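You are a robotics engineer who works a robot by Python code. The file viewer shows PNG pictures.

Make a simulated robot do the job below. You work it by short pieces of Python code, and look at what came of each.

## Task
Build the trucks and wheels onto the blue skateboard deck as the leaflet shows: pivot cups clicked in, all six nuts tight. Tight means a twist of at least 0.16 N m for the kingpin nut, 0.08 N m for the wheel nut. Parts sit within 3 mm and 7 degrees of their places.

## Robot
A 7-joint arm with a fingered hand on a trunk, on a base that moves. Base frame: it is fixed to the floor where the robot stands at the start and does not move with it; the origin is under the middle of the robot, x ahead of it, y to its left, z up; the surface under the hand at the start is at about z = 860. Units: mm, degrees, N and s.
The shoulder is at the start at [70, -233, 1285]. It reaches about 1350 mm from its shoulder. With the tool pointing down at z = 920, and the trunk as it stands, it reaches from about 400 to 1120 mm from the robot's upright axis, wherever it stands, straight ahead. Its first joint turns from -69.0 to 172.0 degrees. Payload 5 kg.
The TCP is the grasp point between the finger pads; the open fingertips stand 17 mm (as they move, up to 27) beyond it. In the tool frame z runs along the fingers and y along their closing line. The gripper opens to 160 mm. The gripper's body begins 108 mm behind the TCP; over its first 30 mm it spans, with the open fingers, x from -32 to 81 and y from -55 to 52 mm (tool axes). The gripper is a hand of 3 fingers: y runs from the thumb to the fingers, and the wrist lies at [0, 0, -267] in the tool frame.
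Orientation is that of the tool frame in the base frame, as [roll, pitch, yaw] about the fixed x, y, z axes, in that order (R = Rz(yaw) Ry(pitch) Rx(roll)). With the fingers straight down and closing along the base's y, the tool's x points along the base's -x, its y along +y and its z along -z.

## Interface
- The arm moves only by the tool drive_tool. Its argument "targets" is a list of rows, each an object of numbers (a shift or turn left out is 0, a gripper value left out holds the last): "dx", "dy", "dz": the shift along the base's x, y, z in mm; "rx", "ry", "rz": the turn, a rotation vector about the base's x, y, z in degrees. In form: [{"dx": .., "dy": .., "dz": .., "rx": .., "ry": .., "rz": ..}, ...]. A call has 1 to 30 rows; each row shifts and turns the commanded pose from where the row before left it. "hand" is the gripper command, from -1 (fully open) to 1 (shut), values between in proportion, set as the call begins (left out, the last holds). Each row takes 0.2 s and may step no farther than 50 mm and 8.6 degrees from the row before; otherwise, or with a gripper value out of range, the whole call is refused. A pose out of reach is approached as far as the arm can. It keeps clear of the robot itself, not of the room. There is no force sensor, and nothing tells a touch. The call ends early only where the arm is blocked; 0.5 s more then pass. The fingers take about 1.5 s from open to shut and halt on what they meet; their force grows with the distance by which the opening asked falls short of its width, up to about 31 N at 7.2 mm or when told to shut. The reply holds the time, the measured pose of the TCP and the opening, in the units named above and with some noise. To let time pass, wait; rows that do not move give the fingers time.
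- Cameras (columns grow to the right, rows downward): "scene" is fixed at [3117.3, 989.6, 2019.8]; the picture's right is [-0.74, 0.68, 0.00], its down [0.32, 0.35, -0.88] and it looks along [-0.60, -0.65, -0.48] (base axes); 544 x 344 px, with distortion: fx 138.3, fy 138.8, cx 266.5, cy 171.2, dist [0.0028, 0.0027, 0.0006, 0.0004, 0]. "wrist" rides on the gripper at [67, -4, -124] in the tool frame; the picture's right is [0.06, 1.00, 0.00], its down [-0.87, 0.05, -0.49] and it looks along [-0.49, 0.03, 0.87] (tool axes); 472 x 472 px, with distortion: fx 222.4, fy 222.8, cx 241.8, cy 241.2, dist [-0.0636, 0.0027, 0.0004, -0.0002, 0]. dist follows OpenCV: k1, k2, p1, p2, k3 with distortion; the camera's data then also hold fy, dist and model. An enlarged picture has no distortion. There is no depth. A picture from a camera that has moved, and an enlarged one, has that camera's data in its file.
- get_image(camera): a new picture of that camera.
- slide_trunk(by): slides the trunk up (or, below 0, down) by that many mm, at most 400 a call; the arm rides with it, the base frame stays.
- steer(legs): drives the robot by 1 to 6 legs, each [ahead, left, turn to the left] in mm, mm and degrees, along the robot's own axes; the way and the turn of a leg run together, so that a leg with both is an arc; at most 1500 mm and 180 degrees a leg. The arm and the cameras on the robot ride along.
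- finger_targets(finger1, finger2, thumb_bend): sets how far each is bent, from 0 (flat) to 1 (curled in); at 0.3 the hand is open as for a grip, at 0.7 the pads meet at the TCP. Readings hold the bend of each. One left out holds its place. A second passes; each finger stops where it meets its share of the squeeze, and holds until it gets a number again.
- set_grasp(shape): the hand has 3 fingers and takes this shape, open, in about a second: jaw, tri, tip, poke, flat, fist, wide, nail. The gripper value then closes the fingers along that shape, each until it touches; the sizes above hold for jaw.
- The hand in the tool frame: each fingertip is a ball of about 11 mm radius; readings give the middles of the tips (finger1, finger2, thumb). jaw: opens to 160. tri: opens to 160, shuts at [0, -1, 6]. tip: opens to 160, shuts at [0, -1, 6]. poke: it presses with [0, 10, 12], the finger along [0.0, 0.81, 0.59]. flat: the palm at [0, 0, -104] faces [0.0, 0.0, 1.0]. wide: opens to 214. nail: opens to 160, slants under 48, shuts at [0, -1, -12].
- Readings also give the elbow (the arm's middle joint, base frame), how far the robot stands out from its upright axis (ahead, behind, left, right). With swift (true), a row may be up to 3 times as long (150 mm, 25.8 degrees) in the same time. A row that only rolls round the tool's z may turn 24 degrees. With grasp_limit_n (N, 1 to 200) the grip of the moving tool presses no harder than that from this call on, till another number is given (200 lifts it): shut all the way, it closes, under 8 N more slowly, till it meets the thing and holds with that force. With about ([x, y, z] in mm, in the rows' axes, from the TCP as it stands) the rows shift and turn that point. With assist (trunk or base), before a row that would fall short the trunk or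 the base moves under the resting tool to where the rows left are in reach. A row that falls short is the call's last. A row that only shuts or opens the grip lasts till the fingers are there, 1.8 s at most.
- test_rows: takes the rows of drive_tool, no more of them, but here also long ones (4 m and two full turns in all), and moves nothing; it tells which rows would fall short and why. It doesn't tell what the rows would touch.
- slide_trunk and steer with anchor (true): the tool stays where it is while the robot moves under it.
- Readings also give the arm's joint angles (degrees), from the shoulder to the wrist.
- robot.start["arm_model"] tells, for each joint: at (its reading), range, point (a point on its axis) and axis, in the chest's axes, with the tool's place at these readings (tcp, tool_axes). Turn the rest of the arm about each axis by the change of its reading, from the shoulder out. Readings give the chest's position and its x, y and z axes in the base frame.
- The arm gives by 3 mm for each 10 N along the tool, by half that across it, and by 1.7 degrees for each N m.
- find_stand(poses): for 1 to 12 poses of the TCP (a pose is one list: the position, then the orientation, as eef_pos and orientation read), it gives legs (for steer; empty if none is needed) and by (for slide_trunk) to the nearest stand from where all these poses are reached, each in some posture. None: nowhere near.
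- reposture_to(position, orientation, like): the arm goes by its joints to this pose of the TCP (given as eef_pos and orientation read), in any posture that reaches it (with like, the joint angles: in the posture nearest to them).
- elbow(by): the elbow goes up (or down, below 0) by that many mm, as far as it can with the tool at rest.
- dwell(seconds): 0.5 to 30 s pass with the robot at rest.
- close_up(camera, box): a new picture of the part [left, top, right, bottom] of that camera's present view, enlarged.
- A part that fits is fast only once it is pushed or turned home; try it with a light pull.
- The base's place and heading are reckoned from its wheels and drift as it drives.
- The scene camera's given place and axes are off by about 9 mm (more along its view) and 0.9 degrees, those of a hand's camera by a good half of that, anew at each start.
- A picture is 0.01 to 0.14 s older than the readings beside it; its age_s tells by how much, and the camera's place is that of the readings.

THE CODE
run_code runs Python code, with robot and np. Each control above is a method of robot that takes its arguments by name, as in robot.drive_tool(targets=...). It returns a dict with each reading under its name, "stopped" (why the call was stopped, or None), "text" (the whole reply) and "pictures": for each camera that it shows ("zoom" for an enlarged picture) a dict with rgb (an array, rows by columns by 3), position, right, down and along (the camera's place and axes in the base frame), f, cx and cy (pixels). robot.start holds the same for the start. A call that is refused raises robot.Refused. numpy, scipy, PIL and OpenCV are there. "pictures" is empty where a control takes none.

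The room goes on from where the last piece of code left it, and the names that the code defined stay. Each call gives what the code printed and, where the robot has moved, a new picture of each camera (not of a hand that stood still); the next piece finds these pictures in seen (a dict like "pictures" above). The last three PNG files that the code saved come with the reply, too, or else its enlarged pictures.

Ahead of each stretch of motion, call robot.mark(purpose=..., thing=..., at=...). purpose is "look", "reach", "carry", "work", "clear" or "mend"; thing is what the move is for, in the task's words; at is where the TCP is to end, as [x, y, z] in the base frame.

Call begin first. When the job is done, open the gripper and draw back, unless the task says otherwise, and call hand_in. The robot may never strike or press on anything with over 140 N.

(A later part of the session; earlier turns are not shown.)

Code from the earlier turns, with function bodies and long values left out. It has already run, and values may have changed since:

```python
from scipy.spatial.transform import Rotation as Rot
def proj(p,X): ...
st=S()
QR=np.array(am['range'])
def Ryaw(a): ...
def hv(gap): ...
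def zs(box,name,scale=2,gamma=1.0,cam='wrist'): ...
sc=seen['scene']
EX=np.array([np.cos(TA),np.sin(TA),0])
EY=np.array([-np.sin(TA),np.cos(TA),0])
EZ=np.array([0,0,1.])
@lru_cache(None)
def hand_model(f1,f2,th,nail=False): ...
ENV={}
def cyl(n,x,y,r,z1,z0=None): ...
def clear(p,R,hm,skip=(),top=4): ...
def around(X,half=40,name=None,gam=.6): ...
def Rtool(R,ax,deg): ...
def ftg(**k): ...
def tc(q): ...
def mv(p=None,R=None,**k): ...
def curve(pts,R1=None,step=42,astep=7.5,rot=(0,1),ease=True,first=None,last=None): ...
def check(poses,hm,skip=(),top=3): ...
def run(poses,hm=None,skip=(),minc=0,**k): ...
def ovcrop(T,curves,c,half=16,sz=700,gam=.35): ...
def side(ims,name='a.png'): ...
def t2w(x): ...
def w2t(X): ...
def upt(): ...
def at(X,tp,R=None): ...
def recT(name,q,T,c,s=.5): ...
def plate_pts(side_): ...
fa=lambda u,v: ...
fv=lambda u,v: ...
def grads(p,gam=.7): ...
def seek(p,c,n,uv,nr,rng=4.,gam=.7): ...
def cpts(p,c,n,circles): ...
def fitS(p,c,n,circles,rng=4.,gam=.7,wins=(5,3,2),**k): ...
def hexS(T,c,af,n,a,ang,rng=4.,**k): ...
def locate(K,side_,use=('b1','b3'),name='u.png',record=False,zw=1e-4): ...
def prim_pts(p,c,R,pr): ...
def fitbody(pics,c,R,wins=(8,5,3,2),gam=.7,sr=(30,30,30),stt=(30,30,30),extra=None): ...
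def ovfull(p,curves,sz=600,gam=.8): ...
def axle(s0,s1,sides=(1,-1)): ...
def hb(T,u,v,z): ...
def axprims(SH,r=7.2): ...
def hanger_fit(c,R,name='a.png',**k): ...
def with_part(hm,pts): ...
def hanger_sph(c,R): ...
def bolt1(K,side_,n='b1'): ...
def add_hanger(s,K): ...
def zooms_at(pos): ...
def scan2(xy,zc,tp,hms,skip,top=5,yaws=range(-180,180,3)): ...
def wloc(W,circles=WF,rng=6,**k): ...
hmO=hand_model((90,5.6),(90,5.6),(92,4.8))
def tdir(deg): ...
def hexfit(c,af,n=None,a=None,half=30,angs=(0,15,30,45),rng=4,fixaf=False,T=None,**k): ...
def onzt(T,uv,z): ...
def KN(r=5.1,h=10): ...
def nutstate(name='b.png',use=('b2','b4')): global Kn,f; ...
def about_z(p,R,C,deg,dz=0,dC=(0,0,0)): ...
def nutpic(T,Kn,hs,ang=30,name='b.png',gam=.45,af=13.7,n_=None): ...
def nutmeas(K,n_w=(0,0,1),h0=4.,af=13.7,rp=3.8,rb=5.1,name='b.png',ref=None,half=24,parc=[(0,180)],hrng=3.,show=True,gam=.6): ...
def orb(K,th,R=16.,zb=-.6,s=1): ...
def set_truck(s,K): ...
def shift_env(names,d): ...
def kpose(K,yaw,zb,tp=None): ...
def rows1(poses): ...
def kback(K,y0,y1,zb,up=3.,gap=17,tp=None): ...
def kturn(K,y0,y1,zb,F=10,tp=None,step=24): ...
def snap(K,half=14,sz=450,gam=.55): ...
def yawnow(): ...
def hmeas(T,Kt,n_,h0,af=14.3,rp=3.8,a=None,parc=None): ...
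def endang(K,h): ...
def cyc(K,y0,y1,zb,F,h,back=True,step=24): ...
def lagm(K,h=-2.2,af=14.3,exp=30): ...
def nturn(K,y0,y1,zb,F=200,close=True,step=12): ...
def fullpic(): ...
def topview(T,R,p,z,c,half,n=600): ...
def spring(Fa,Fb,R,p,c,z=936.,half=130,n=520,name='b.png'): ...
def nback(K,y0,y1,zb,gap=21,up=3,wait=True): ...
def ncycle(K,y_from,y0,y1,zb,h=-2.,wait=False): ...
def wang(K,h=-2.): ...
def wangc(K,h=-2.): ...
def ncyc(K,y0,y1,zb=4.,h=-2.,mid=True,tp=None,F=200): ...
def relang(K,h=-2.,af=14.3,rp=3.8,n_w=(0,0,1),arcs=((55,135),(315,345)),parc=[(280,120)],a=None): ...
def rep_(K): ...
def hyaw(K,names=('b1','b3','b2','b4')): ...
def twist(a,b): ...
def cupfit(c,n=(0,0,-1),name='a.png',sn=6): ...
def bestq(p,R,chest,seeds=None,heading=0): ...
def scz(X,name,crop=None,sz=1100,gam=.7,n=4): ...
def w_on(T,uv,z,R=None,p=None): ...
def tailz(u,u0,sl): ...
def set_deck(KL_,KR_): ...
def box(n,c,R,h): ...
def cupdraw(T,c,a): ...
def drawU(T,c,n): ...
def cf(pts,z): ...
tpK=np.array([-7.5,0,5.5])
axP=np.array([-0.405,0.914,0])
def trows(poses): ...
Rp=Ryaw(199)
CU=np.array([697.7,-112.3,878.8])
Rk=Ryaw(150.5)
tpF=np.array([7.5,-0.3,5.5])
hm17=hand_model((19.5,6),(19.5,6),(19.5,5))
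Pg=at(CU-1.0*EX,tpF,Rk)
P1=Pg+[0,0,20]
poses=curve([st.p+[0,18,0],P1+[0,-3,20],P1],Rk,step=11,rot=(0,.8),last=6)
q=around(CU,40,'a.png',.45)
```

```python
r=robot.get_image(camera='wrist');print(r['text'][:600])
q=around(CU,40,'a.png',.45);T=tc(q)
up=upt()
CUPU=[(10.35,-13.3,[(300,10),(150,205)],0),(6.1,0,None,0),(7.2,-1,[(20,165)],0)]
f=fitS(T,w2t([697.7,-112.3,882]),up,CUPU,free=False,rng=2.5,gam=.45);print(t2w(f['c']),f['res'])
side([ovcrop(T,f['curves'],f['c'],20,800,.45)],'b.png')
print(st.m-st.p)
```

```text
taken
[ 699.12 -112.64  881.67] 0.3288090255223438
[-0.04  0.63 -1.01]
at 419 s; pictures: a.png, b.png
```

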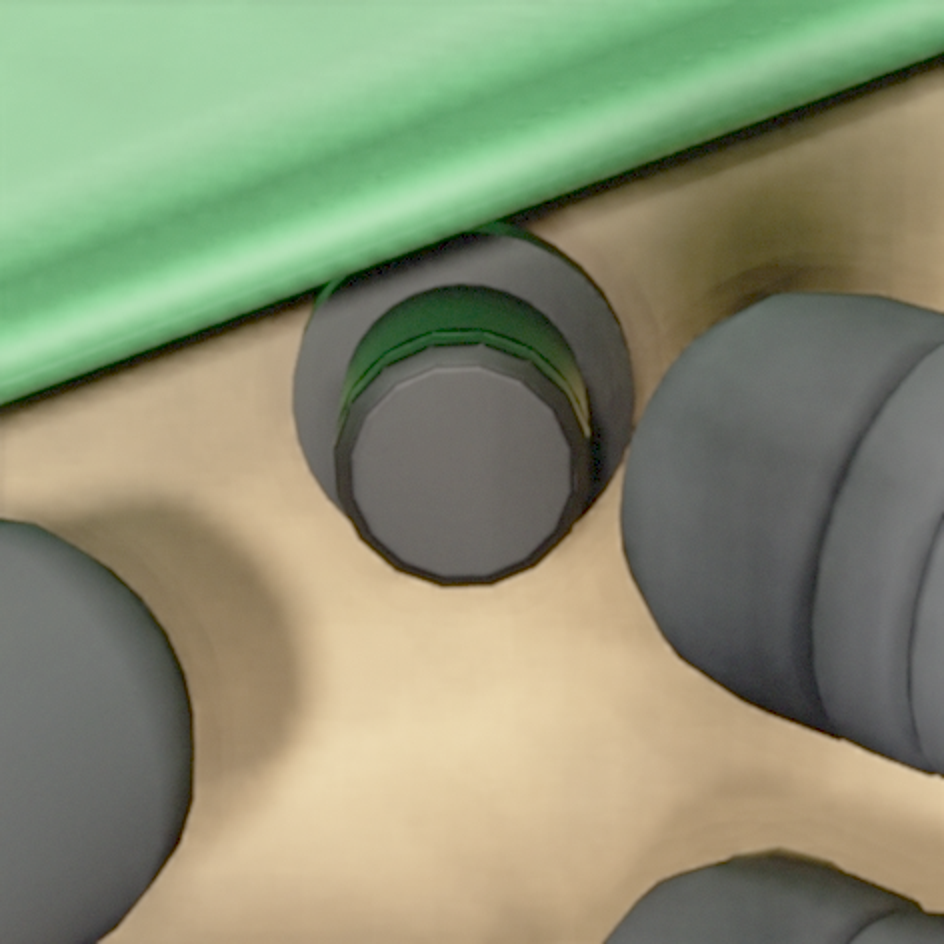

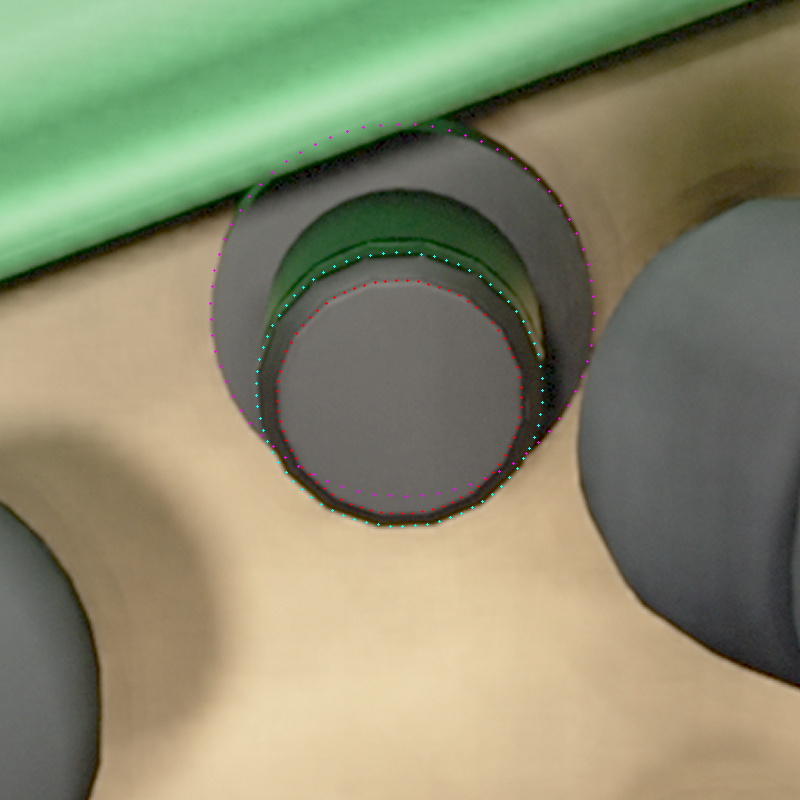

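```python
Ct=t2w(f['c'])
for zz in (880,883):
    E=[w_on(T,np.array(p)/2.,zz) for p in ((0,405),(300,293),(540,207),(940,58))];print(zz,[round(float((e-Ct)@EX),1) for e in E])
CU=np.r_[Ct[:2],878.9]
Pg=at(CU-1.8*EX,tpF,Rk)
P1=Pg+[0,0,15.5]
robot.mark(purpose='mend',thing='pivot cup',at=Pg.tolist())
r=mv(P1,Rk,n=4,hand=hv(16))
print(r['fingertips'],(t2w(np.array(r['fingertips']))-CU)@np.c_[EX,EY,EZ])
q=around(CU,40,'a.png',.45);T=tc(q)
f=fitS(T,w2t(Ct),upt(),CUPU,free=False,rng=2.5,gam=.45);print(t2w(f['c']),f['res'])
```

```text
880 [12.1, 12.1, 11.9, 11.9]
883 [12.8, 12.8, 12.6, 12.6]
t 420.6 cmd [ 690.65 -109.05  899.9 ] meas-cmd [-1.68  0.08 -1.33] rot [-0.26  0.01  0.06] gap 16.0 q [98, 52, -121, 108, -65, -3, -96] 
[[14.8, 17.7, 6.8], [-14.9, 17.8, 6.9], [0.1, -20.0, 6.0]] [[ -2.62 -19.41  14.2 ]
 [-29.69  -7.18  14.1 ]
 [ -0.36  20.99  15.  ]]
[ 699.47 -112.47  881.17] 0.34085873134113176
at 421 s; pictures: scene, wrist, a.png
```

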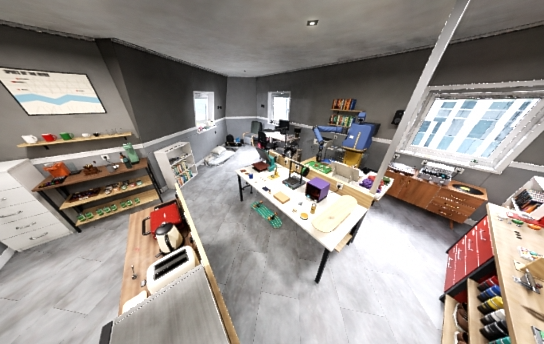

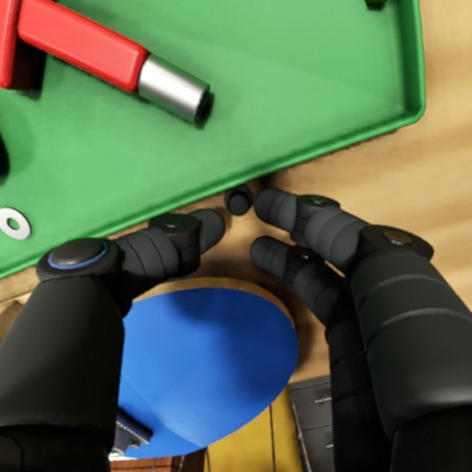

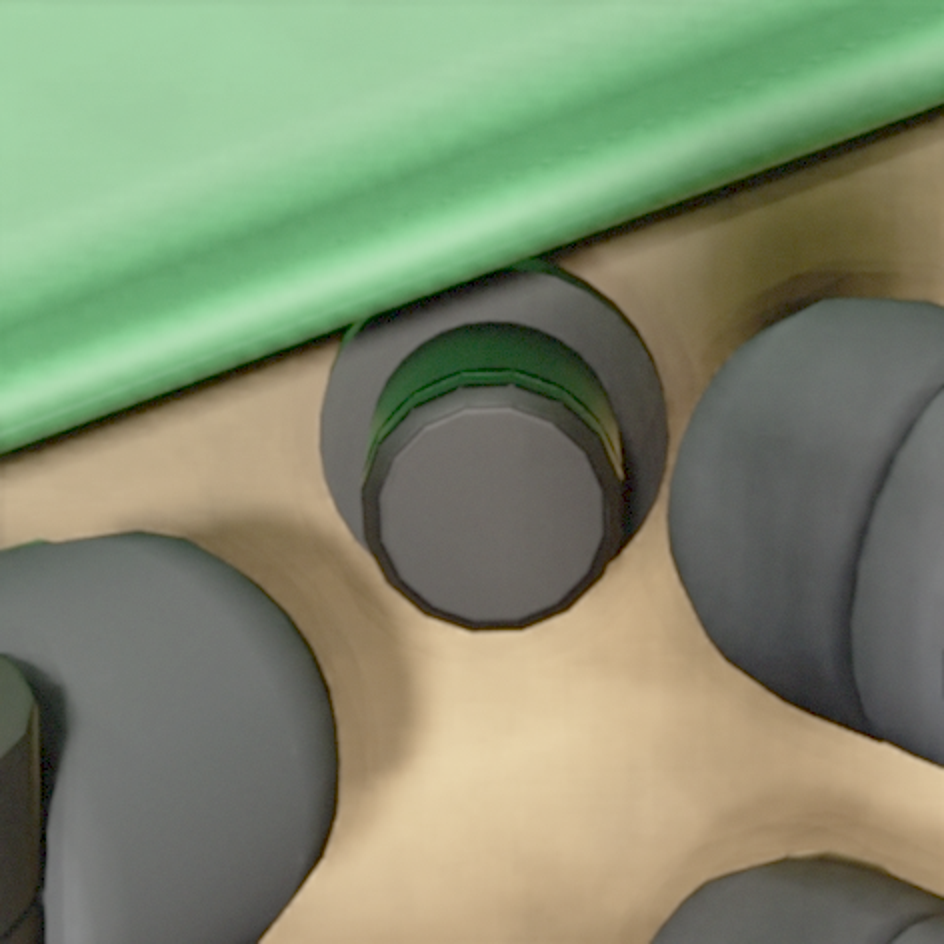

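```python
Pg=st.p+0.9*EX-0.8*EY+[0,0,-15.4]
robot.mark(purpose='mend',thing='pivot cup',at=Pg.tolist())
r=mv(Pg,n=3)
print(r['fingertips'])
q=around(CU,40,'a.png',.45);T=tc(q)
f=fitS(T,w2t(Ct),upt(),[(10.35,-13.3,[(290,330),(170,205)],0),(6.1,0,None,0)],free=False,rng=2.5,gam=.45);Ct=t2w(f['c']);print(Ct,f['res'],f['c'])
print((t2w(np.array(r['fingertips']))-Ct)@np.c_[EX,EY,EZ])
```

```text
t 421.6 cmd [ 691.48 -109.93  884.5 ] meas-cmd [-0.85  0.79  0.12] rot [-0.09  0.06  0.1 ] gap 15.4 q [96, 51, -121, 107, -64, -4, -97] 
[[14.6, 18.0, 6.0], [-14.9, 17.8, 6.9], [-0.1, -19.2, 4.8]]
[ 699.24 -112.62  880.28] 0.2960992449482983 [ 8.08 -1.48  4.22]
[[ -2.15 -20.43  -1.78]
 [-28.91  -8.02  -2.68]
 [ -0.1   19.51  -0.58]]
at 422 s; pictures: scene, wrist, a.png
```

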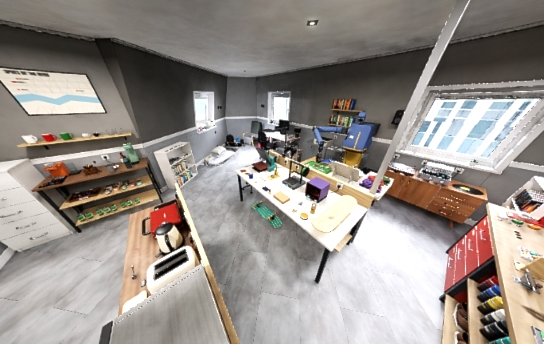

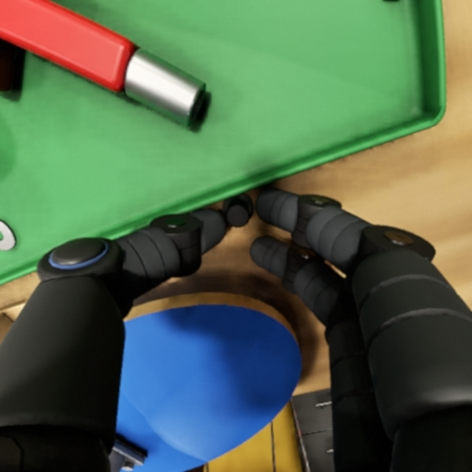

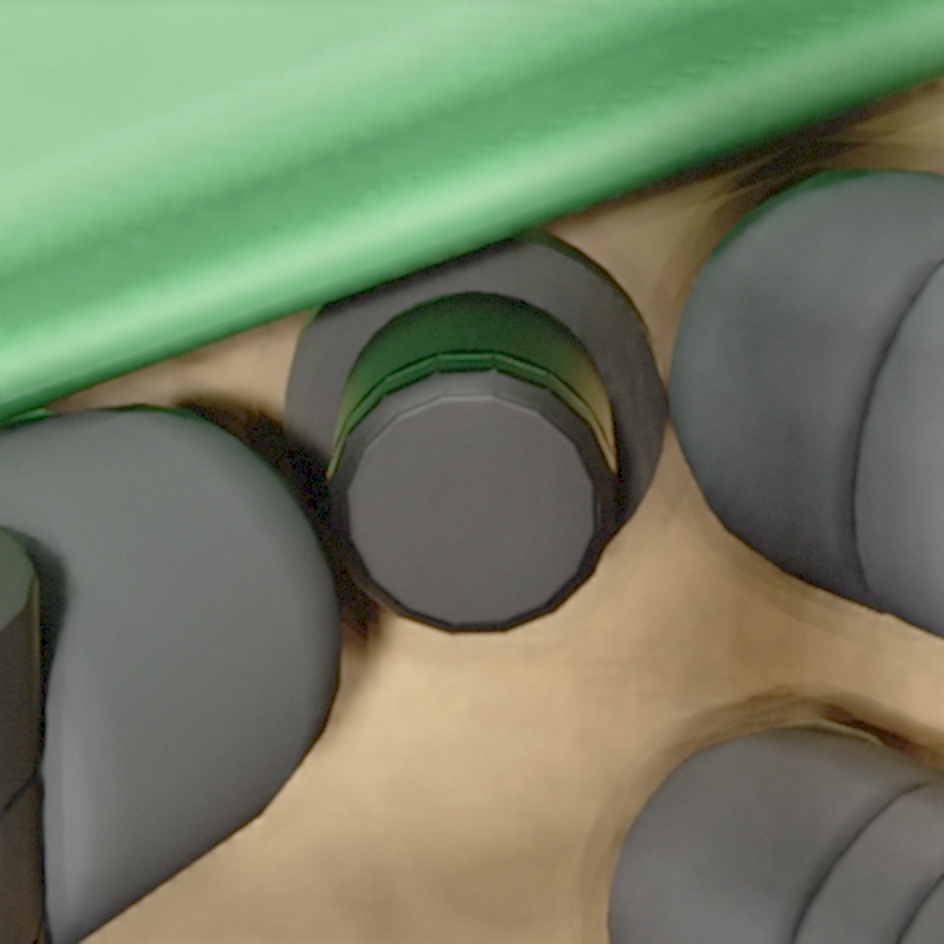

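```python
r=mv(st.p+[0,0,-1.2],n=3,hand=hv(6),grasp_limit_n=2.5)
print(r['fingertips'],r['bend'])
q=around(CU,40,'a.png',.45);T=tc(q)
f=fitS(T,f['c'],upt(),[(10.35,-13.3,[(290,330),(170,205)],0),(6.1,0,None,0)],free=False,rng=2.5,gam=.45);Ct=t2w(f['c']);print(Ct,f['res'],f['c'])
print((t2w(np.array(r['fingertips']))-Ct)@np.c_[EX,EY,EZ])
```

```text
t 422.7 cmd [ 691.48 -109.93  883.3 ] meas-cmd [ 0.02  1.02 -0.74] rot [-0.18  0.06 -0.41] gap 10.0 q [96, 51, -121, 107, -64, -4, -97] 
[[14.9, 16.1, 6.1], [-14.7, 13.5, 7.3], [0.5, -15.3, 4.4]] [0.68, 0.69, 0.68]
[ 698.16 -114.84  880.46] 0.4093874181553268 [8.23 0.99 2.84]
[[ -0.2  -16.52  -3.26]
 [-26.05  -1.88  -4.46]
 [ -0.28  18.02  -1.56]]
at 423 s; pictures: scene, wrist, a.png
```

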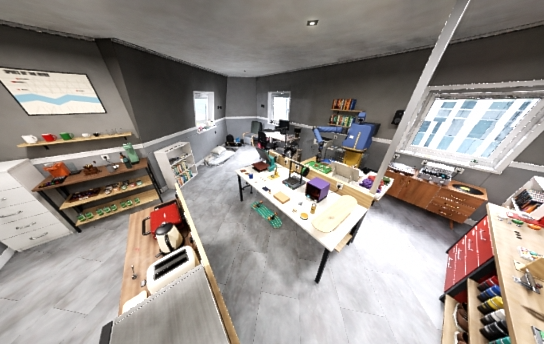

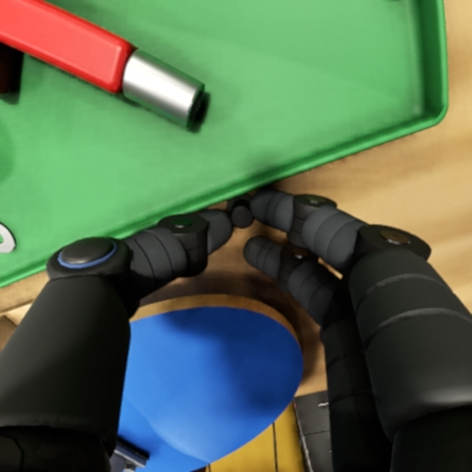

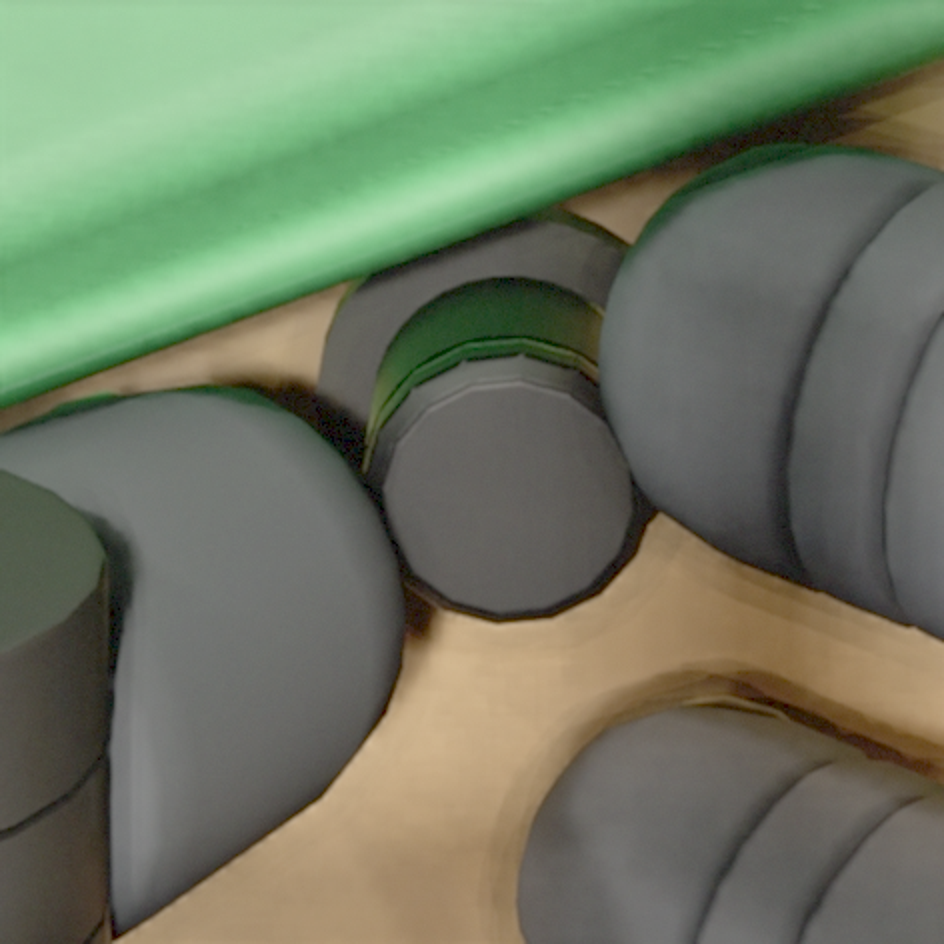

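```python
cT=f['c'].copy()
hm10=hand_model((16,6),(14,7),(15.3,4.5))
Pe=at([657,-138,Ct[2]],cT)
poses=[(st.p+[-1.5,0,2.5],st.R),(st.p+(Pe-st.p)*.25+[0,0,4],st.R),(st.p+(Pe-st.p)*.55+[0,0,4],st.R),(st.p+(Pe-st.p)*.85+[0,0,3],st.R),(Pe+[0,0,0.3],st.R)]
robot.mark(purpose='mend',thing='pivot cup',at=Pe.tolist())
r=run(poses,hm10,skip=('wallN','floor','bench'),minc=5)
print(r['fingertips'],r['bend'])
q=around(t2w(cT),40,'a.png',.45);T=tc(q)
f=fitS(T,cT,upt(),[(10.35,-13.3,[(220,310)],0),(6.1,0,None,0)],free=False,rng=2.5,gam=.45);Ct=t2w(f['c']);print(Ct,f['res'],f['c'])
```

```text
clear [(1.6, 'tailR4', 'th1', 4), (2.2, 'tailR3', 'th1', 4), (9.5, 'tailR2', 'th1', 3)] 5
Traceback (most recent call last):
  File "code230", line 6, in <module>
    r=run(poses,hm10,skip=('wallN','floor','bench'),minc=5)
  File "code42", line 36, in run
    if c[0][0]<minc: raise Exception('too close')
                     ^^^^^^^^^^^^^^^^^^^^^^^^^^^^
Exception: too close
at 423 s; pictures: none, as the robot has not moved
```

```python
Pe=at([660,-158,Ct[2]],cT);D=Pe-st.p
poses=[(st.p+[-2,0,2.5],st.R),(st.p+D*.22+[-2,0,4],st.R),(st.p+D*.55+[0,0,4],st.R),(st.p+D*.87+[0,0,3],st.R),(Pe+[0,0,0.3],st.R)]
robot.mark(purpose='mend',thing='pivot cup',at=Pe.tolist())
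r=run(poses,hm10,skip=('wallN','floor','bench'),minc=5)
print(r['fingertips'],r['bend'])
q=around(t2w(cT),40,'a.png',.45);T=tc(q)
f=fitS(T,cT,upt(),[(10.35,-13.3,[(220,310)],0),(6.1,0,None,0)],free=False,rng=2.5,gam=.45);Ct=t2w(f['c']);print(Ct,f['res'],f['c'])
```

```text
clear [(13.8, 'tailR4', 'f22', 0), (15.6, 'tailR3', 'th1', 2), (17.1, 'tailR2', 'th1', 2)] 5
t 424.2 cmd [ 653.32 -153.09  883.6 ] meas-cmd [-0.65  1.42 -0.67] rot [-0.09  0.08 -0.43] gap 9.9 q [99, 57, -124, 111, -64, -5, -99] 
[[14.9, 16.1, 6.1], [-14.7, 13.5, 7.3], [0.5, -15.3, 4.4]] [0.68, 0.69, 0.68]
[ 659.68 -157.83  880.09] 0.4643983609399933 [7.86 0.99 3.51]
at 424 s; pictures: scene, wrist, a.png
```

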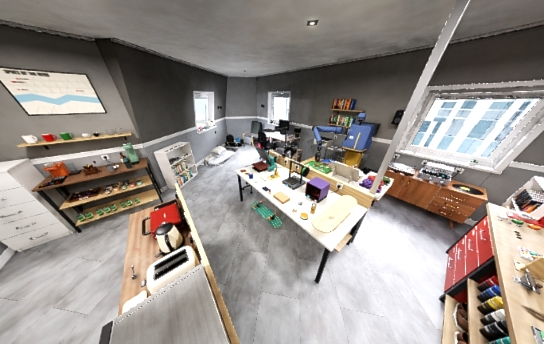

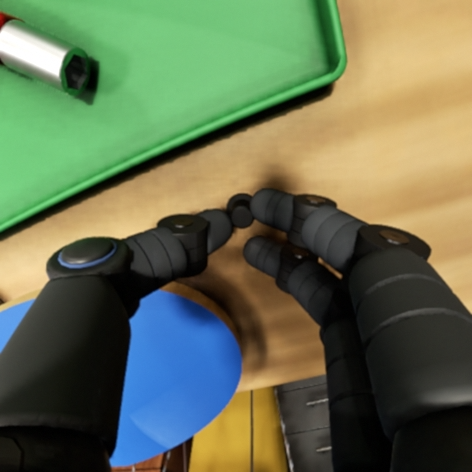

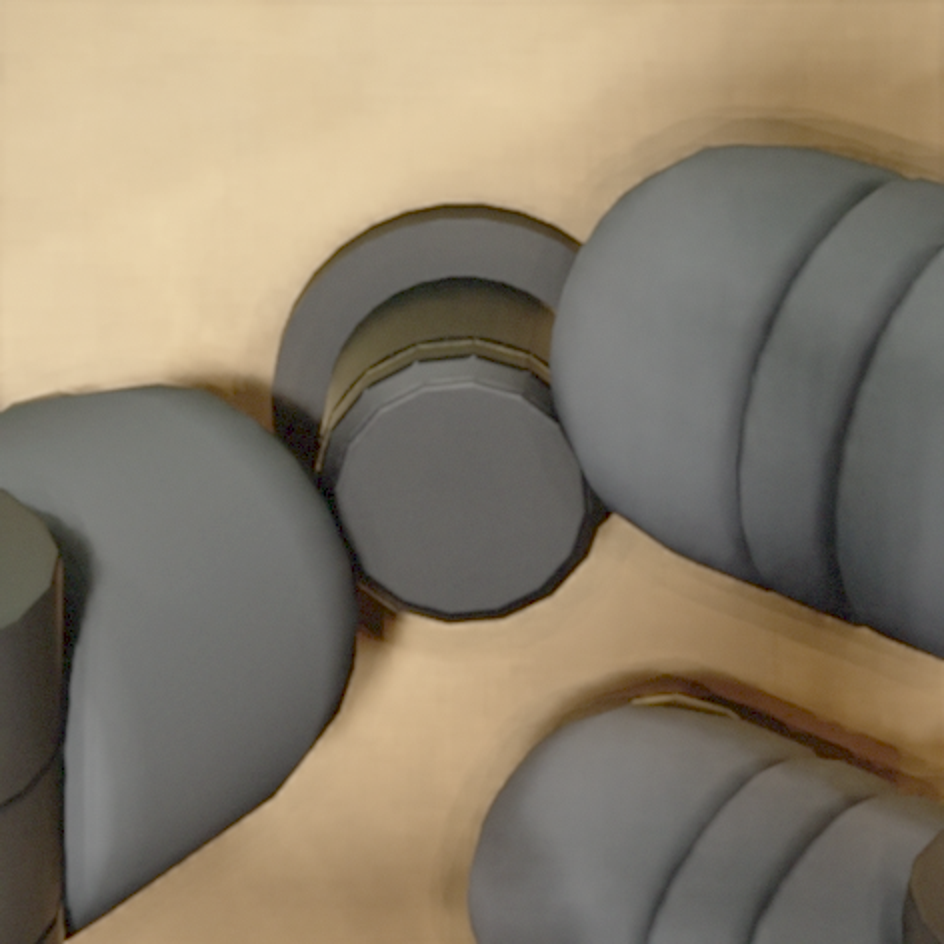

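```python
robot.mark(purpose='mend',thing='pivot cup',at=(st.p-38*EY+[0,0,15.3]).tolist())
r=ftg(finger1=.42,finger2=.42)
q=around(t2w(cT),40,'a.png',.45);T=tc(q)
f=fitS(T,cT,upt(),[(10.35,-13.3,[(220,350)],0),(6.1,0,None,0)],free=False,rng=2.5,gam=.45);Ct=t2w(f['c']);print(Ct,f['res'],f['c'])
print((t2w(np.array(r['fingertips']))-Ct)@np.c_[EX,EY,EZ])
```

```text
t 425.5 tips [[15.0, 23.7, 8.9], [-14.6, 21.0, 8.2], [0.5, -15.3, 4.4]] bend [0.63, 0.64, 0.68] gap 26.8
[ 659.02 -159.11  880.01] 0.4474159242977849 [7.92 2.44 3.59]
[[ -2.38 -22.28  -5.31]
 [-28.19  -7.55  -4.61]
 [  0.6   19.22  -0.81]]
at 425 s; pictures: scene, wrist, a.png
```

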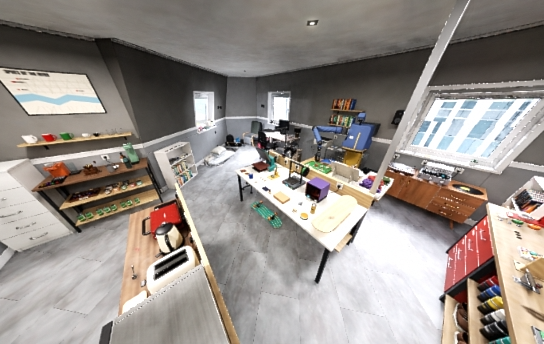

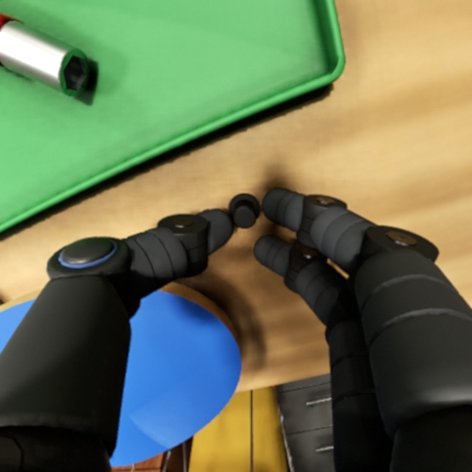

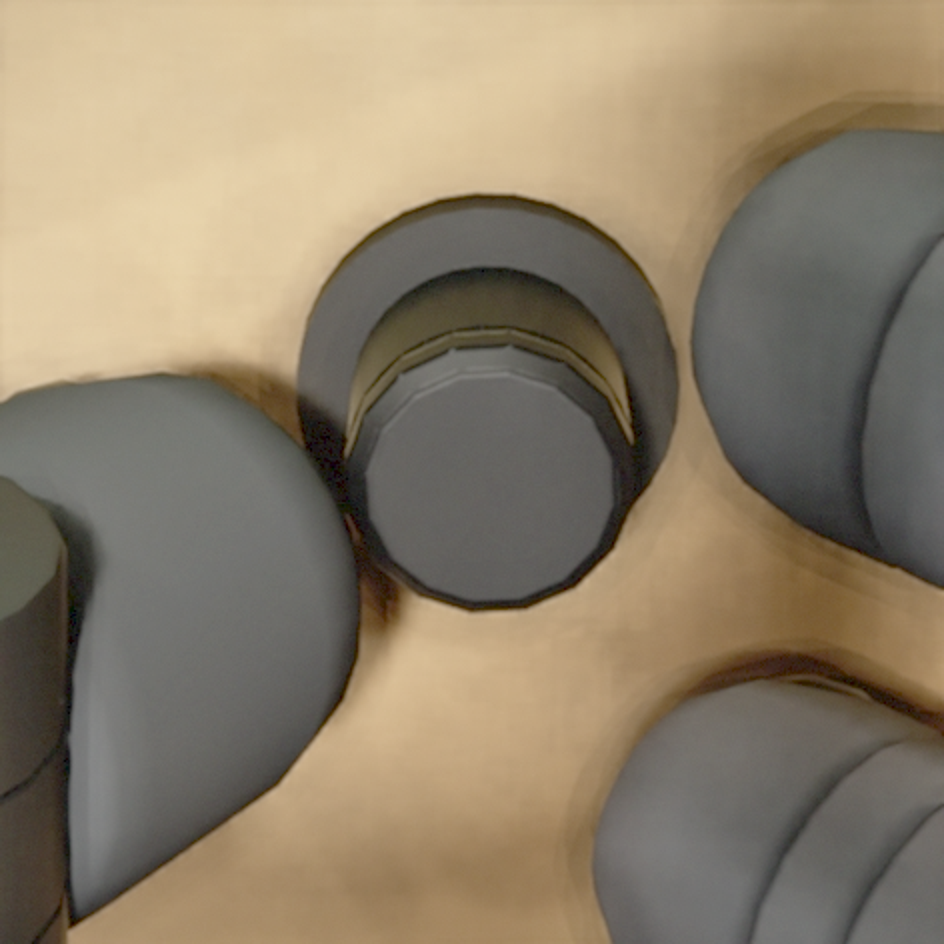

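```python
d=-EY
yt=st.R.apply([0,1,0])
P1=st.p+yt*19
poses=[(st.p+[0,0,1],st.R),(st.p+[0,0,1]+yt*2,st.R),(st.p+[0,0,1]+yt*8,st.R),(st.p+[0,0,.5]+yt*15,st.R),(P1,st.R)]
r=run(poses,hand=hv(52),grasp_limit_n=200)
q=around(Ct,40,'a.png',.45);T=tc(q)
f=fitS(T,w2t(Ct),upt(),[(10.35,-13.3,[(220,350)],0),(6.1,0,None,0)],free=False,rng=2.5,gam=.45);Ct=t2w(f['c']);print(Ct,f['res'],f['c'])
print(r['fingertips'],(t2w(np.array(r['fingertips']))-Ct)@np.c_[EX,EY,EZ])
```

```text
t 427.0 cmd [ 643.97 -169.63  883.6 ] meas-cmd [-0.34  1.49 -0.35] rot [-0.12  0.01 -0.44] gap 51.1 q [99, 59, -124, 111, -64, -5, -100] 
[ 658.79 -159.13  880.6 ] 0.32880294008011496 [  7.73 -16.44   3.  ]
[[15.2, 37.0, 6.1], [-14.9, 35.2, 6.3], [0.2, -38.1, 5.2]] [[-15.36 -51.72  -3.1 ]
 [-42.   -37.6   -3.3 ]
 [  2.13  22.83  -2.2 ]]
at 427 s; pictures: scene, wrist, a.png
```

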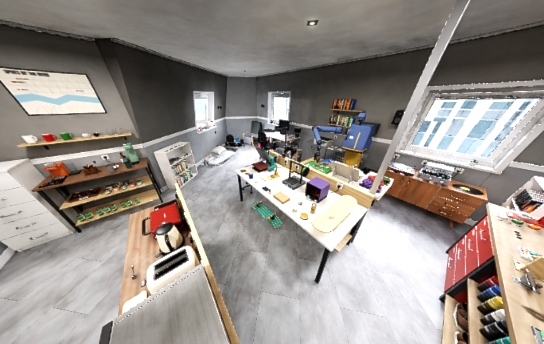

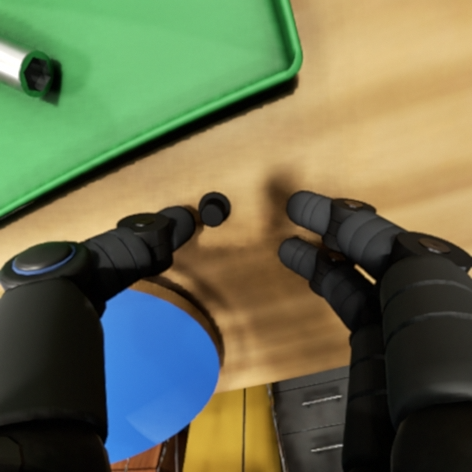

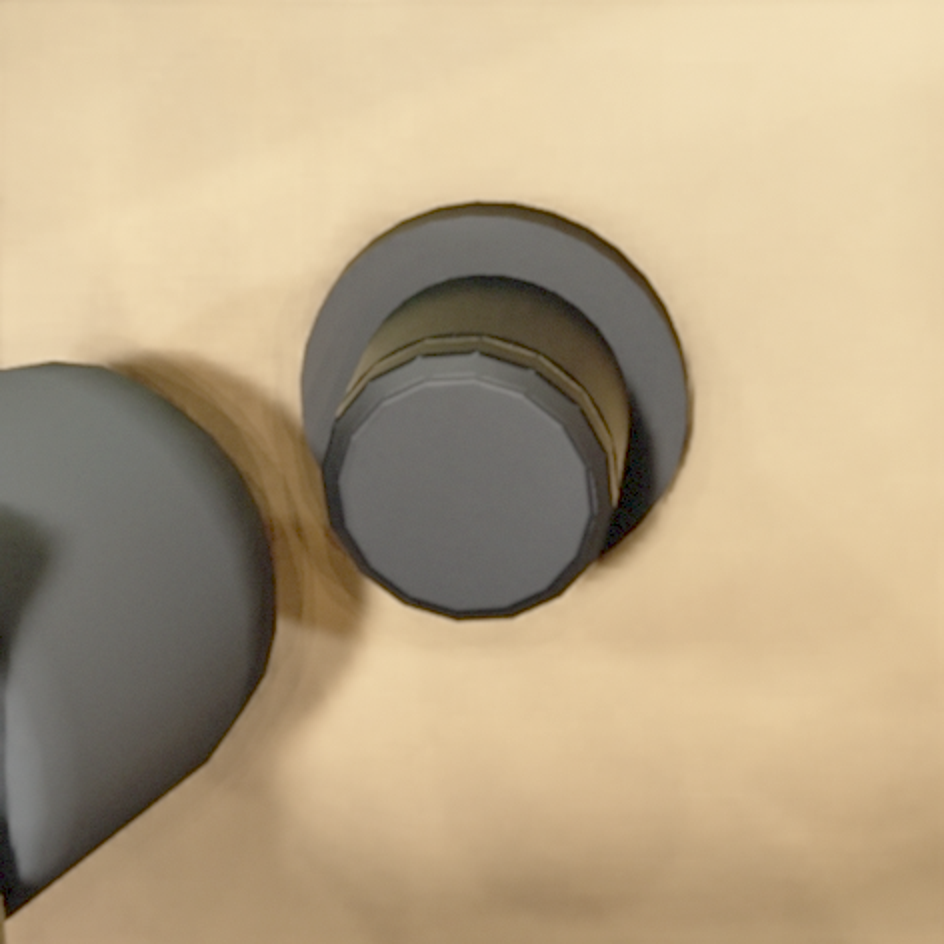

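```python
th=t2w(np.array(r['fingertips'][2]));d=(Ct-th)*[1,1,0];g0=np.linalg.norm(d)-18.1;d/=np.linalg.norm(d)
P0=st.p.copy();path=[(g0+.5,0),(g0+7,3.5),(g0+14.5,8.3),(g0+22,12.3),(g0+29.5,14.6),(g0+36,15.2)]
poses=[(P0+d*a+EZ*b,st.R) for a,b in path]
robot.mark(purpose='mend',thing='pivot cup',at=poses[-1][0].tolist())
r=run(poses)
q=around(Ct+d*20-[0,0,8],45,'a.png',.45);T=tc(q)
scz(Ct+d*15,'c.png',crop=100)
```

```text
t 428.5 cmd [ 636.64 -209.8   898.8 ] meas-cmd [-0.19  0.98 -0.69] rot [-0.13  0.07 -0.38] gap 51.1 q [100, 63, -124, 111, -65, -5, -104]
at 429 s; pictures: scene, wrist, a.png, c.png
```

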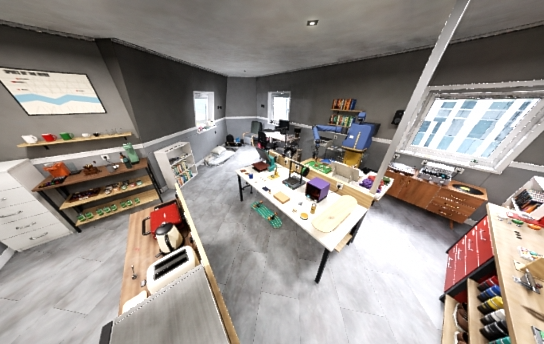

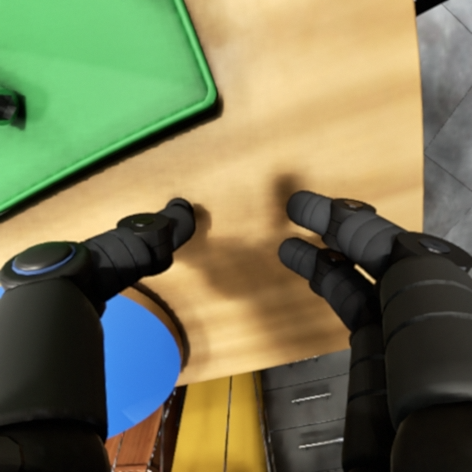

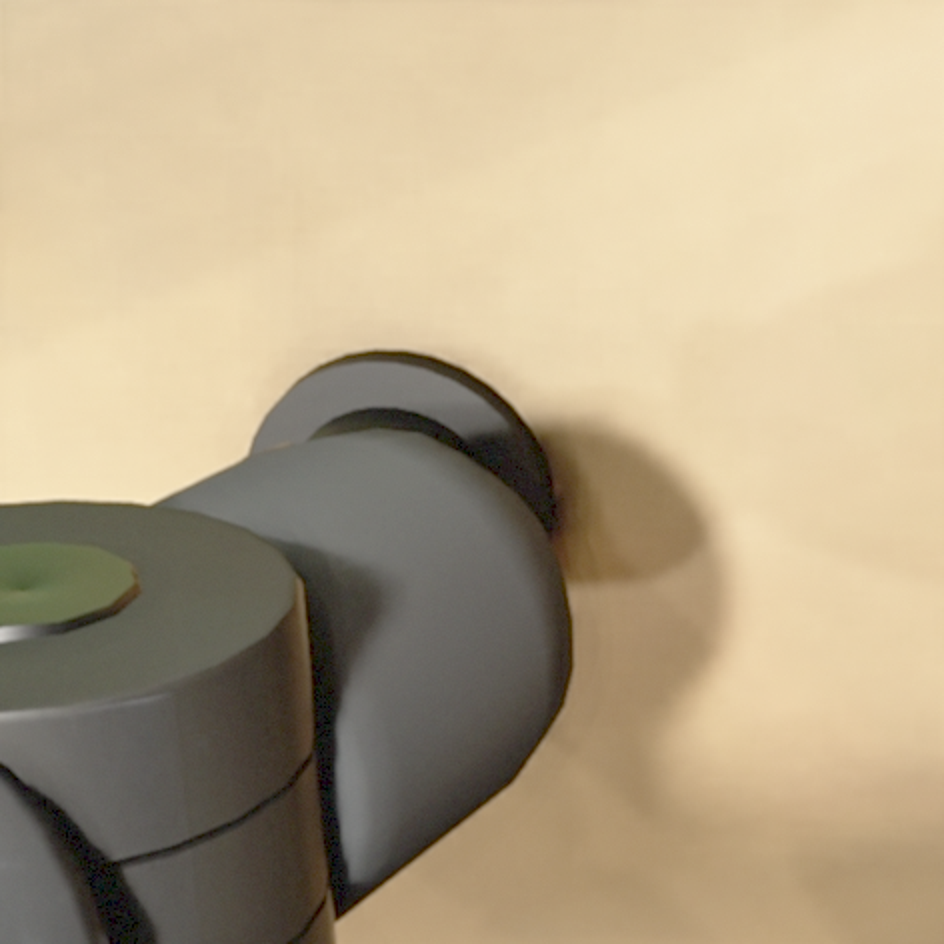

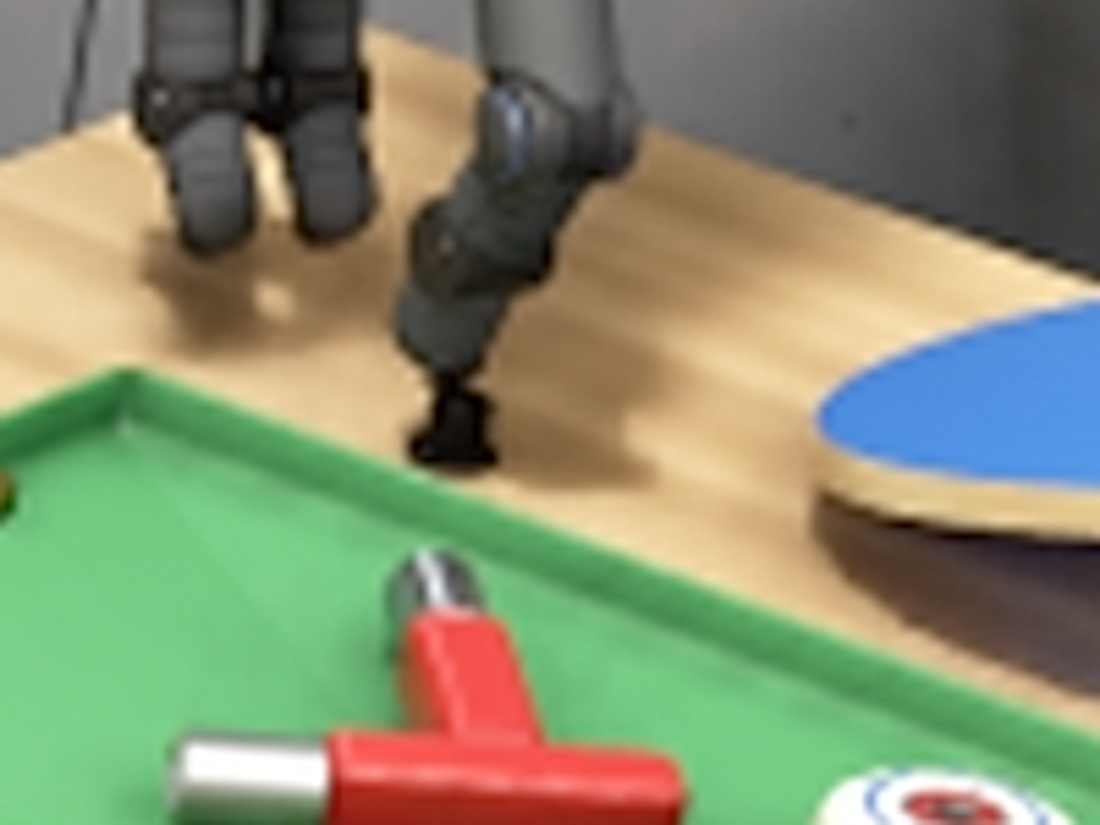

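```python
c_,r_=cf([(253,452),(275,408),(320,372),(385,360),(450,378),(505,420),(540,470),(548,510)],867.2);print(c_,r_)
CU=np.r_[c_,877.6]
hm22=hand_model((22,6),(22,6),(22,5))
tpK=np.array([-7.5,0,5.7]);axP=np.array([-0.415,0.91,0])
for yaw in (155,165,175,185,195):
    out=[]
    for th in (45,50,55,60):
        R1=Rtool(Ryaw(yaw),axP,th);R2=Rtool(Ryaw(yaw),axP,th-77)
        t=trows([(at(CU+[0,0,25],tpK,R1),R1),(at(CU,tpK,R1),R1),(at(CU+[0,0,14],tpK,R2),R2)])
        out.append((th,t[:32],clear(at(CU,tpK,R1),R1,hm22,skip=('bench','floor'),top=1)[0],clear(at(CU,tpK,R1),R1,hm22,skip=[k for k in ENV if k!='bench'],top=1)[0]))
    print(yaw,*out,sep='\n   ')
```

```text
[ 655.39 -170.8 ] 10.231839474664653
155
   (45, 'every row is in reach\nfingertips', (-11.1, 'tailR4', 'th0'), (-0.0, 'bench', 'th2'))
   (50, 'would fall short: row 2 (row 2: ', (-15.2, 'tailR4', 'th0'), (-0.2, 'bench', 'th2'))
   (55, 'would fall short: row 1, 2 (row ', (-19.7, 'tailR4', 'th0'), (-0.4, 'bench', 'th2'))
   (60, 'would fall short: row 1, 2, 3 (r', (-21.2, 'tailR4', 'th0'), (-0.5, 'bench', 'th2'))
165
   (45, 'every row is in reach\nfingertips', (-15.1, 'tailR4', 'th0'), (-0.0, 'bench', 'th2'))
   (50, 'every row is in reach\nfingertips', (-16.6, 'tailR4', 'th0'), (-0.2, 'bench', 'th2'))
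   (55, 'would fall short: row 1, 2 (row ', (-18.9, 'tailR4', 'th0'), (-0.4, 'bench', 'th2'))
   (60, 'would fall short: row 1, 2, 3 (r', (-21.5, 'tailR4', 'th0'), (-0.5, 'bench', 'th2'))
175
   (45, 'every row is in reach\nfingertips', (-12.7, 'tailR5', 'th1'), (-0.0, 'bench', 'th2'))
   (50, 'every row is in reach\nfingertips', (-16.1, 'tailR5', 'th1'), (-0.2, 'bench', 'th2'))
   (55, 'would fall short: row 2 (row 2: ', (-19.8, 'tailR5', 'th1'), (-0.4, 'bench', 'th2'))
   (60, 'would fall short: row 1, 2 (row ', (-19.2, 'tailR5', 'th1'), (-0.5, 'bench', 'th2'))
185
   (45, 'every row is in reach\nfingertips', (-11.6, 'tailR5', 'th1'), (-0.0, 'bench', 'th2'))
   (50, 'every row is in reach\nfingertips', (-15.7, 'tailR5', 'th0'), (-0.2, 'bench', 'th2'))
   (55, 'would fall short: row 2 (row 2: ', (-19.8, 'tailR5', 'th0'), (-0.4, 'bench', 'th2'))
   (60, 'would fall short: row 1, 2 (row ', (-20.2, 'tailR5', 'th0'), (-0.5, 'bench', 'th2'))
195
   (45, 'every row is in reach\nfingertips', (-8.6, 'tailR5', 'th0'), (-0.0, 'bench', 'th2'))
   (50, 'would fall short: row 1, 2 (row ', (-11.8, 'tailR6', 'th1'), (-0.2, 'bench', 'th2'))
   (55, 'would fall short: row 1, 2, 3 (r', (-16.5, 'tailR6', 'th1'), (-0.4, 'bench', 'th2'))
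   (60, 'would fall short: row 1, 2, 3 (r', (-20.7, 'tailR6', 'th0'), (-0.5, 'bench', 'th2'))
at 429 s; pictures: scene, wrist
```

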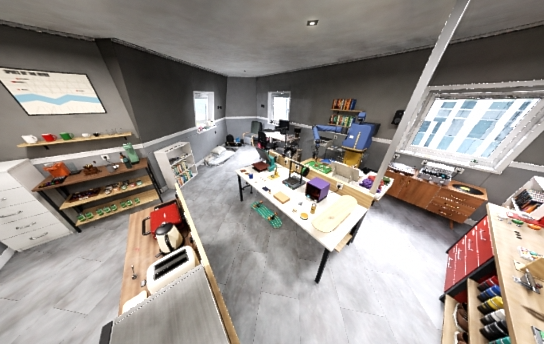

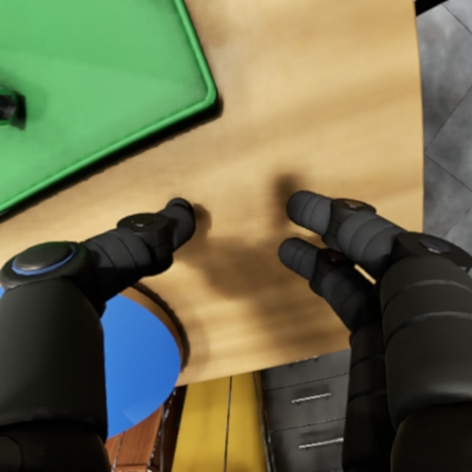

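```python
tpF=np.array([7.5,0,5.7]);axF=np.array([0.415,0.91,0])
print(Rtool(Ryaw(65.5),axF,-50).as_matrix())
CU[2]=878.5
for yaw in (35,45,55,65,75,85):
    out=[]
    for th in (50,55,60):
        R1=Rtool(Ryaw(yaw),axF,-th);R2=Rtool(Ryaw(yaw),axF,-th+77)
        t=trows([(at(CU+[0,0,25],tpF,R1),R1),(at(CU,tpF,R1),R1),(at(CU+[0,0,14],tpF,R2),R2)])
        nm,H=hm22;P=R1.apply(H[:,:3])+at(CU,tpF,R1);zz=P[:,2]-H[:,3]-865
        low={k:round(float(min(zz[i] for i in range(len(nm)) if nm[i]==k)),1) for k in ('cam','palm','th0','th1','f10','f11')}
        out.append((th,t[:60].split('\n')[0],clear(at(CU,tpF,R1),R1,hm22,skip=('bench','floor'),top=1)[0],clear(at(CU+[0,0,14],tpF,R2),R2,hm22,skip=('bench','floor'),top=1)[0],low if yaw==65 else ''))
    print(yaw,*out,sep='\n   ')
```

```text
[[-0.41 -0.91 -0.  ]
 [-0.58  0.27  0.77]
 [-0.7   0.32 -0.64]]
35
   (50, 'every row is in reach', (9.7, 'wallN', 'th1'), (-2.8, 'tailR4', 'f21'), '')
   (55, 'every row is in reach', (9.8, 'wallN', 'th1'), (1.7, 'tailR4', 'f21'), '')
   (60, 'every row is in reach', (9.9, 'wallN', 'th1'), (4.5, 'tailR5', 'f21'), '')
45
   (50, 'every row is in reach', (3.3, 'wallN', 'th1'), (-6.0, 'tailR5', 'f21'), '')
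   (55, 'every row is in reach', (2.9, 'wallN', 'th1'), (-3.1, 'tailR5', 'f21'), '')
   (60, 'every row is in reach', (2.3, 'wallN', 'th1'), (0.1, 'tailR5', 'f21'), '')
55
   (50, 'every row is in reach', (-2.4, 'wallN', 'th1'), (-4.7, 'tailR5', 'f21'), '')
   (55, 'every row is in reach', (-3.7, 'wallN', 'th1'), (-0.9, 'tailR5', 'f21'), '')
   (60, 'every row is in reach', (-5.6, 'wallN', 'th1'), (2.7, 'tailR5', 'f21'), '')
65
   (50, 'every row is in reach', (-6.6, 'wallN', 'th1'), (-0.6, 'tailR6', 'f21'), {'cam': 40.3, 'palm': 61.9, 'th0': 24.2, 'th1': 6.5, 'f10': 48.6, 'f11': 21.9})
   (55, 'every row is in reach', (-8.4, 'wallN', 'th1'), (2.7, 'tailR6', 'f21'), {'cam': 28.1, 'palm': 51.7, 'th0': 19.1, 'th1': 4.5, 'f10': 45.2, 'f11': 21.0})
   (60, 'every row is in reach', (-10.4, 'wallN', 'th1'), (5.6, 'tailR6', 'f21'), {'cam': 15.6, 'palm': 41.1, 'th0': 13.9, 'th1': 2.5, 'f10': 41.5, 'f11': 20.0})
75
   (50, 'every row is in reach', (-8.8, 'wallN', 'th1'), (0.2, 'tailR6', 'f21'), '')
   (55, 'every row is in reach', (-10.9, 'wallN', 'th1'), (3.9, 'tailR6', 'f21'), '')
   (60, 'every row is in reach', (-12.2, 'wallN', 'th1'), (7.0, 'tailR6', 'f21'), '')
85
   (50, 'every row is in reach', (-9.6, 'wallN', 'th1'), (7.5, 'tailR6', 'f21'), '')
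   (55, 'every row is in reach', (-11.4, 'wallN', 'th1'), (10.7, 'tailR6', 'f21'), '')
   (60, 'every row is in reach', (-13.7, 'wallN', 'th1'), (13.4, 'tailR6', 'f21'), '')
at 429 s; pictures: scene, wrist
```

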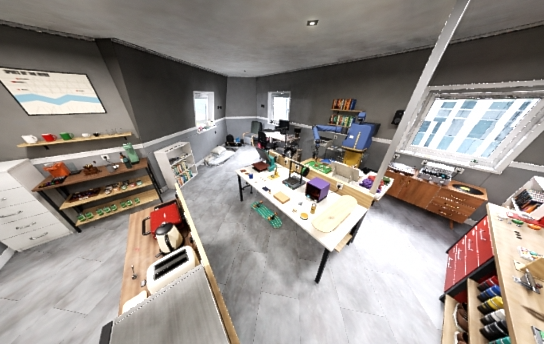

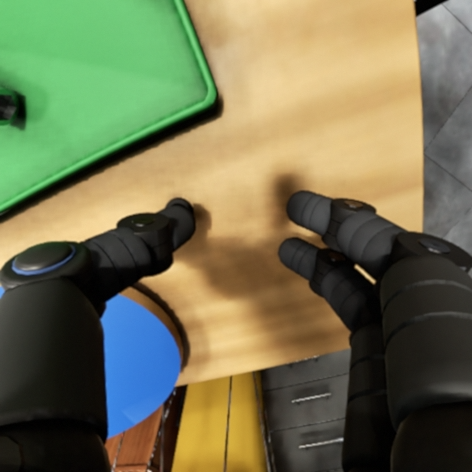

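```python
Rq=Rtool(Ryaw(35),axF,-57)
hm24=hand_model((23,6),(23,6),(23,5));hm52=hand_model((37,6),(37,6),(38,5))
ENV['cupA']=cyl([CU[0],CU[1]],10.5,865,882) if False else None
del ENV['cupA']
def arcposes(X0,X1,tp,R1,lift,n,R0=None,pw=1.0):
    R0=R0 or st.R;rv=(R1*R0.inv()).as_rotvec();out=[]
    for k in range(1,n+1):
        u=k/n;R=Rot.from_rotvec(rv*u)*R0;X=np.array(X0)*(1-u)+np.array(X1)*u+EZ*lift*np.sin(np.pi*u)**pw;out.append((at(X,tp,R),R))
    return out
print(np.degrees((Rq*st.R.inv()).magnitude()))
poses=arcposes(t2w(tpF),CU+[0,0,17],tpF,Rq,38,16,pw=.7)
print(check(poses[:4],hm52),check(poses,hm24,top=4),trows(poses)[:100])
# distance of the hand to the cup on the way
for p,R in poses[::2]:
    P=R.apply(hm24[1][:,:3])+p;print(round(float((np.linalg.norm(P-(CU+[0,0,-4]),axis=1)-hm24[1][:,3]).min()-11),1),end=' ')
```

```text
124.06773537234412
[(19.7, 'bench', 'f12', 0), (38.6, 'wallN', 'th2', 0), (44.9, 'floor', 'th2', 0)] [(13.7, 'wallN', 'th1', 15), (16.9, 'wallR', 'th1', 15), (17.1, 'bench', 'th2', 15), (24.0, 'floor', 'th1', 15)] every row is in reach
fingertips at the last pose, as now bent (base frame): [[626.0, -148.0, 902.0]
15.3 28.6 38.4 43.9 42.1 36.2 28.7 19.0
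at 429 s; pictures: scene, wrist
```

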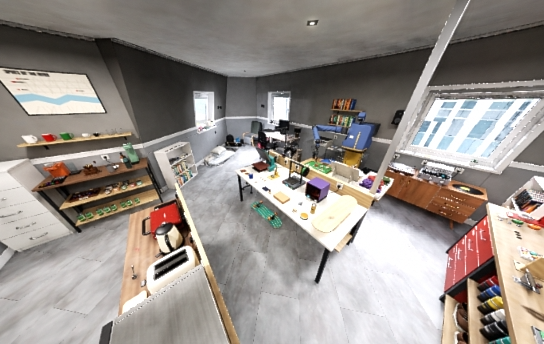

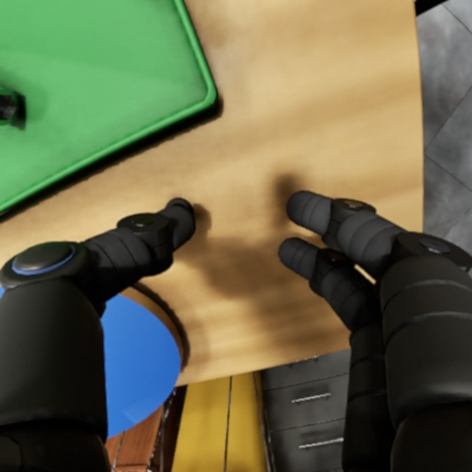

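```python
uv=proj(sc,np.array([500,-350,1100.]));print(uv)
zs([uv[0]-45,uv[1]-35,uv[0]+45,uv[1]+35],'a.png',2,.8,cam='scene');
```

```text
[315.62 146.75]
at 429 s; pictures: a.png
```

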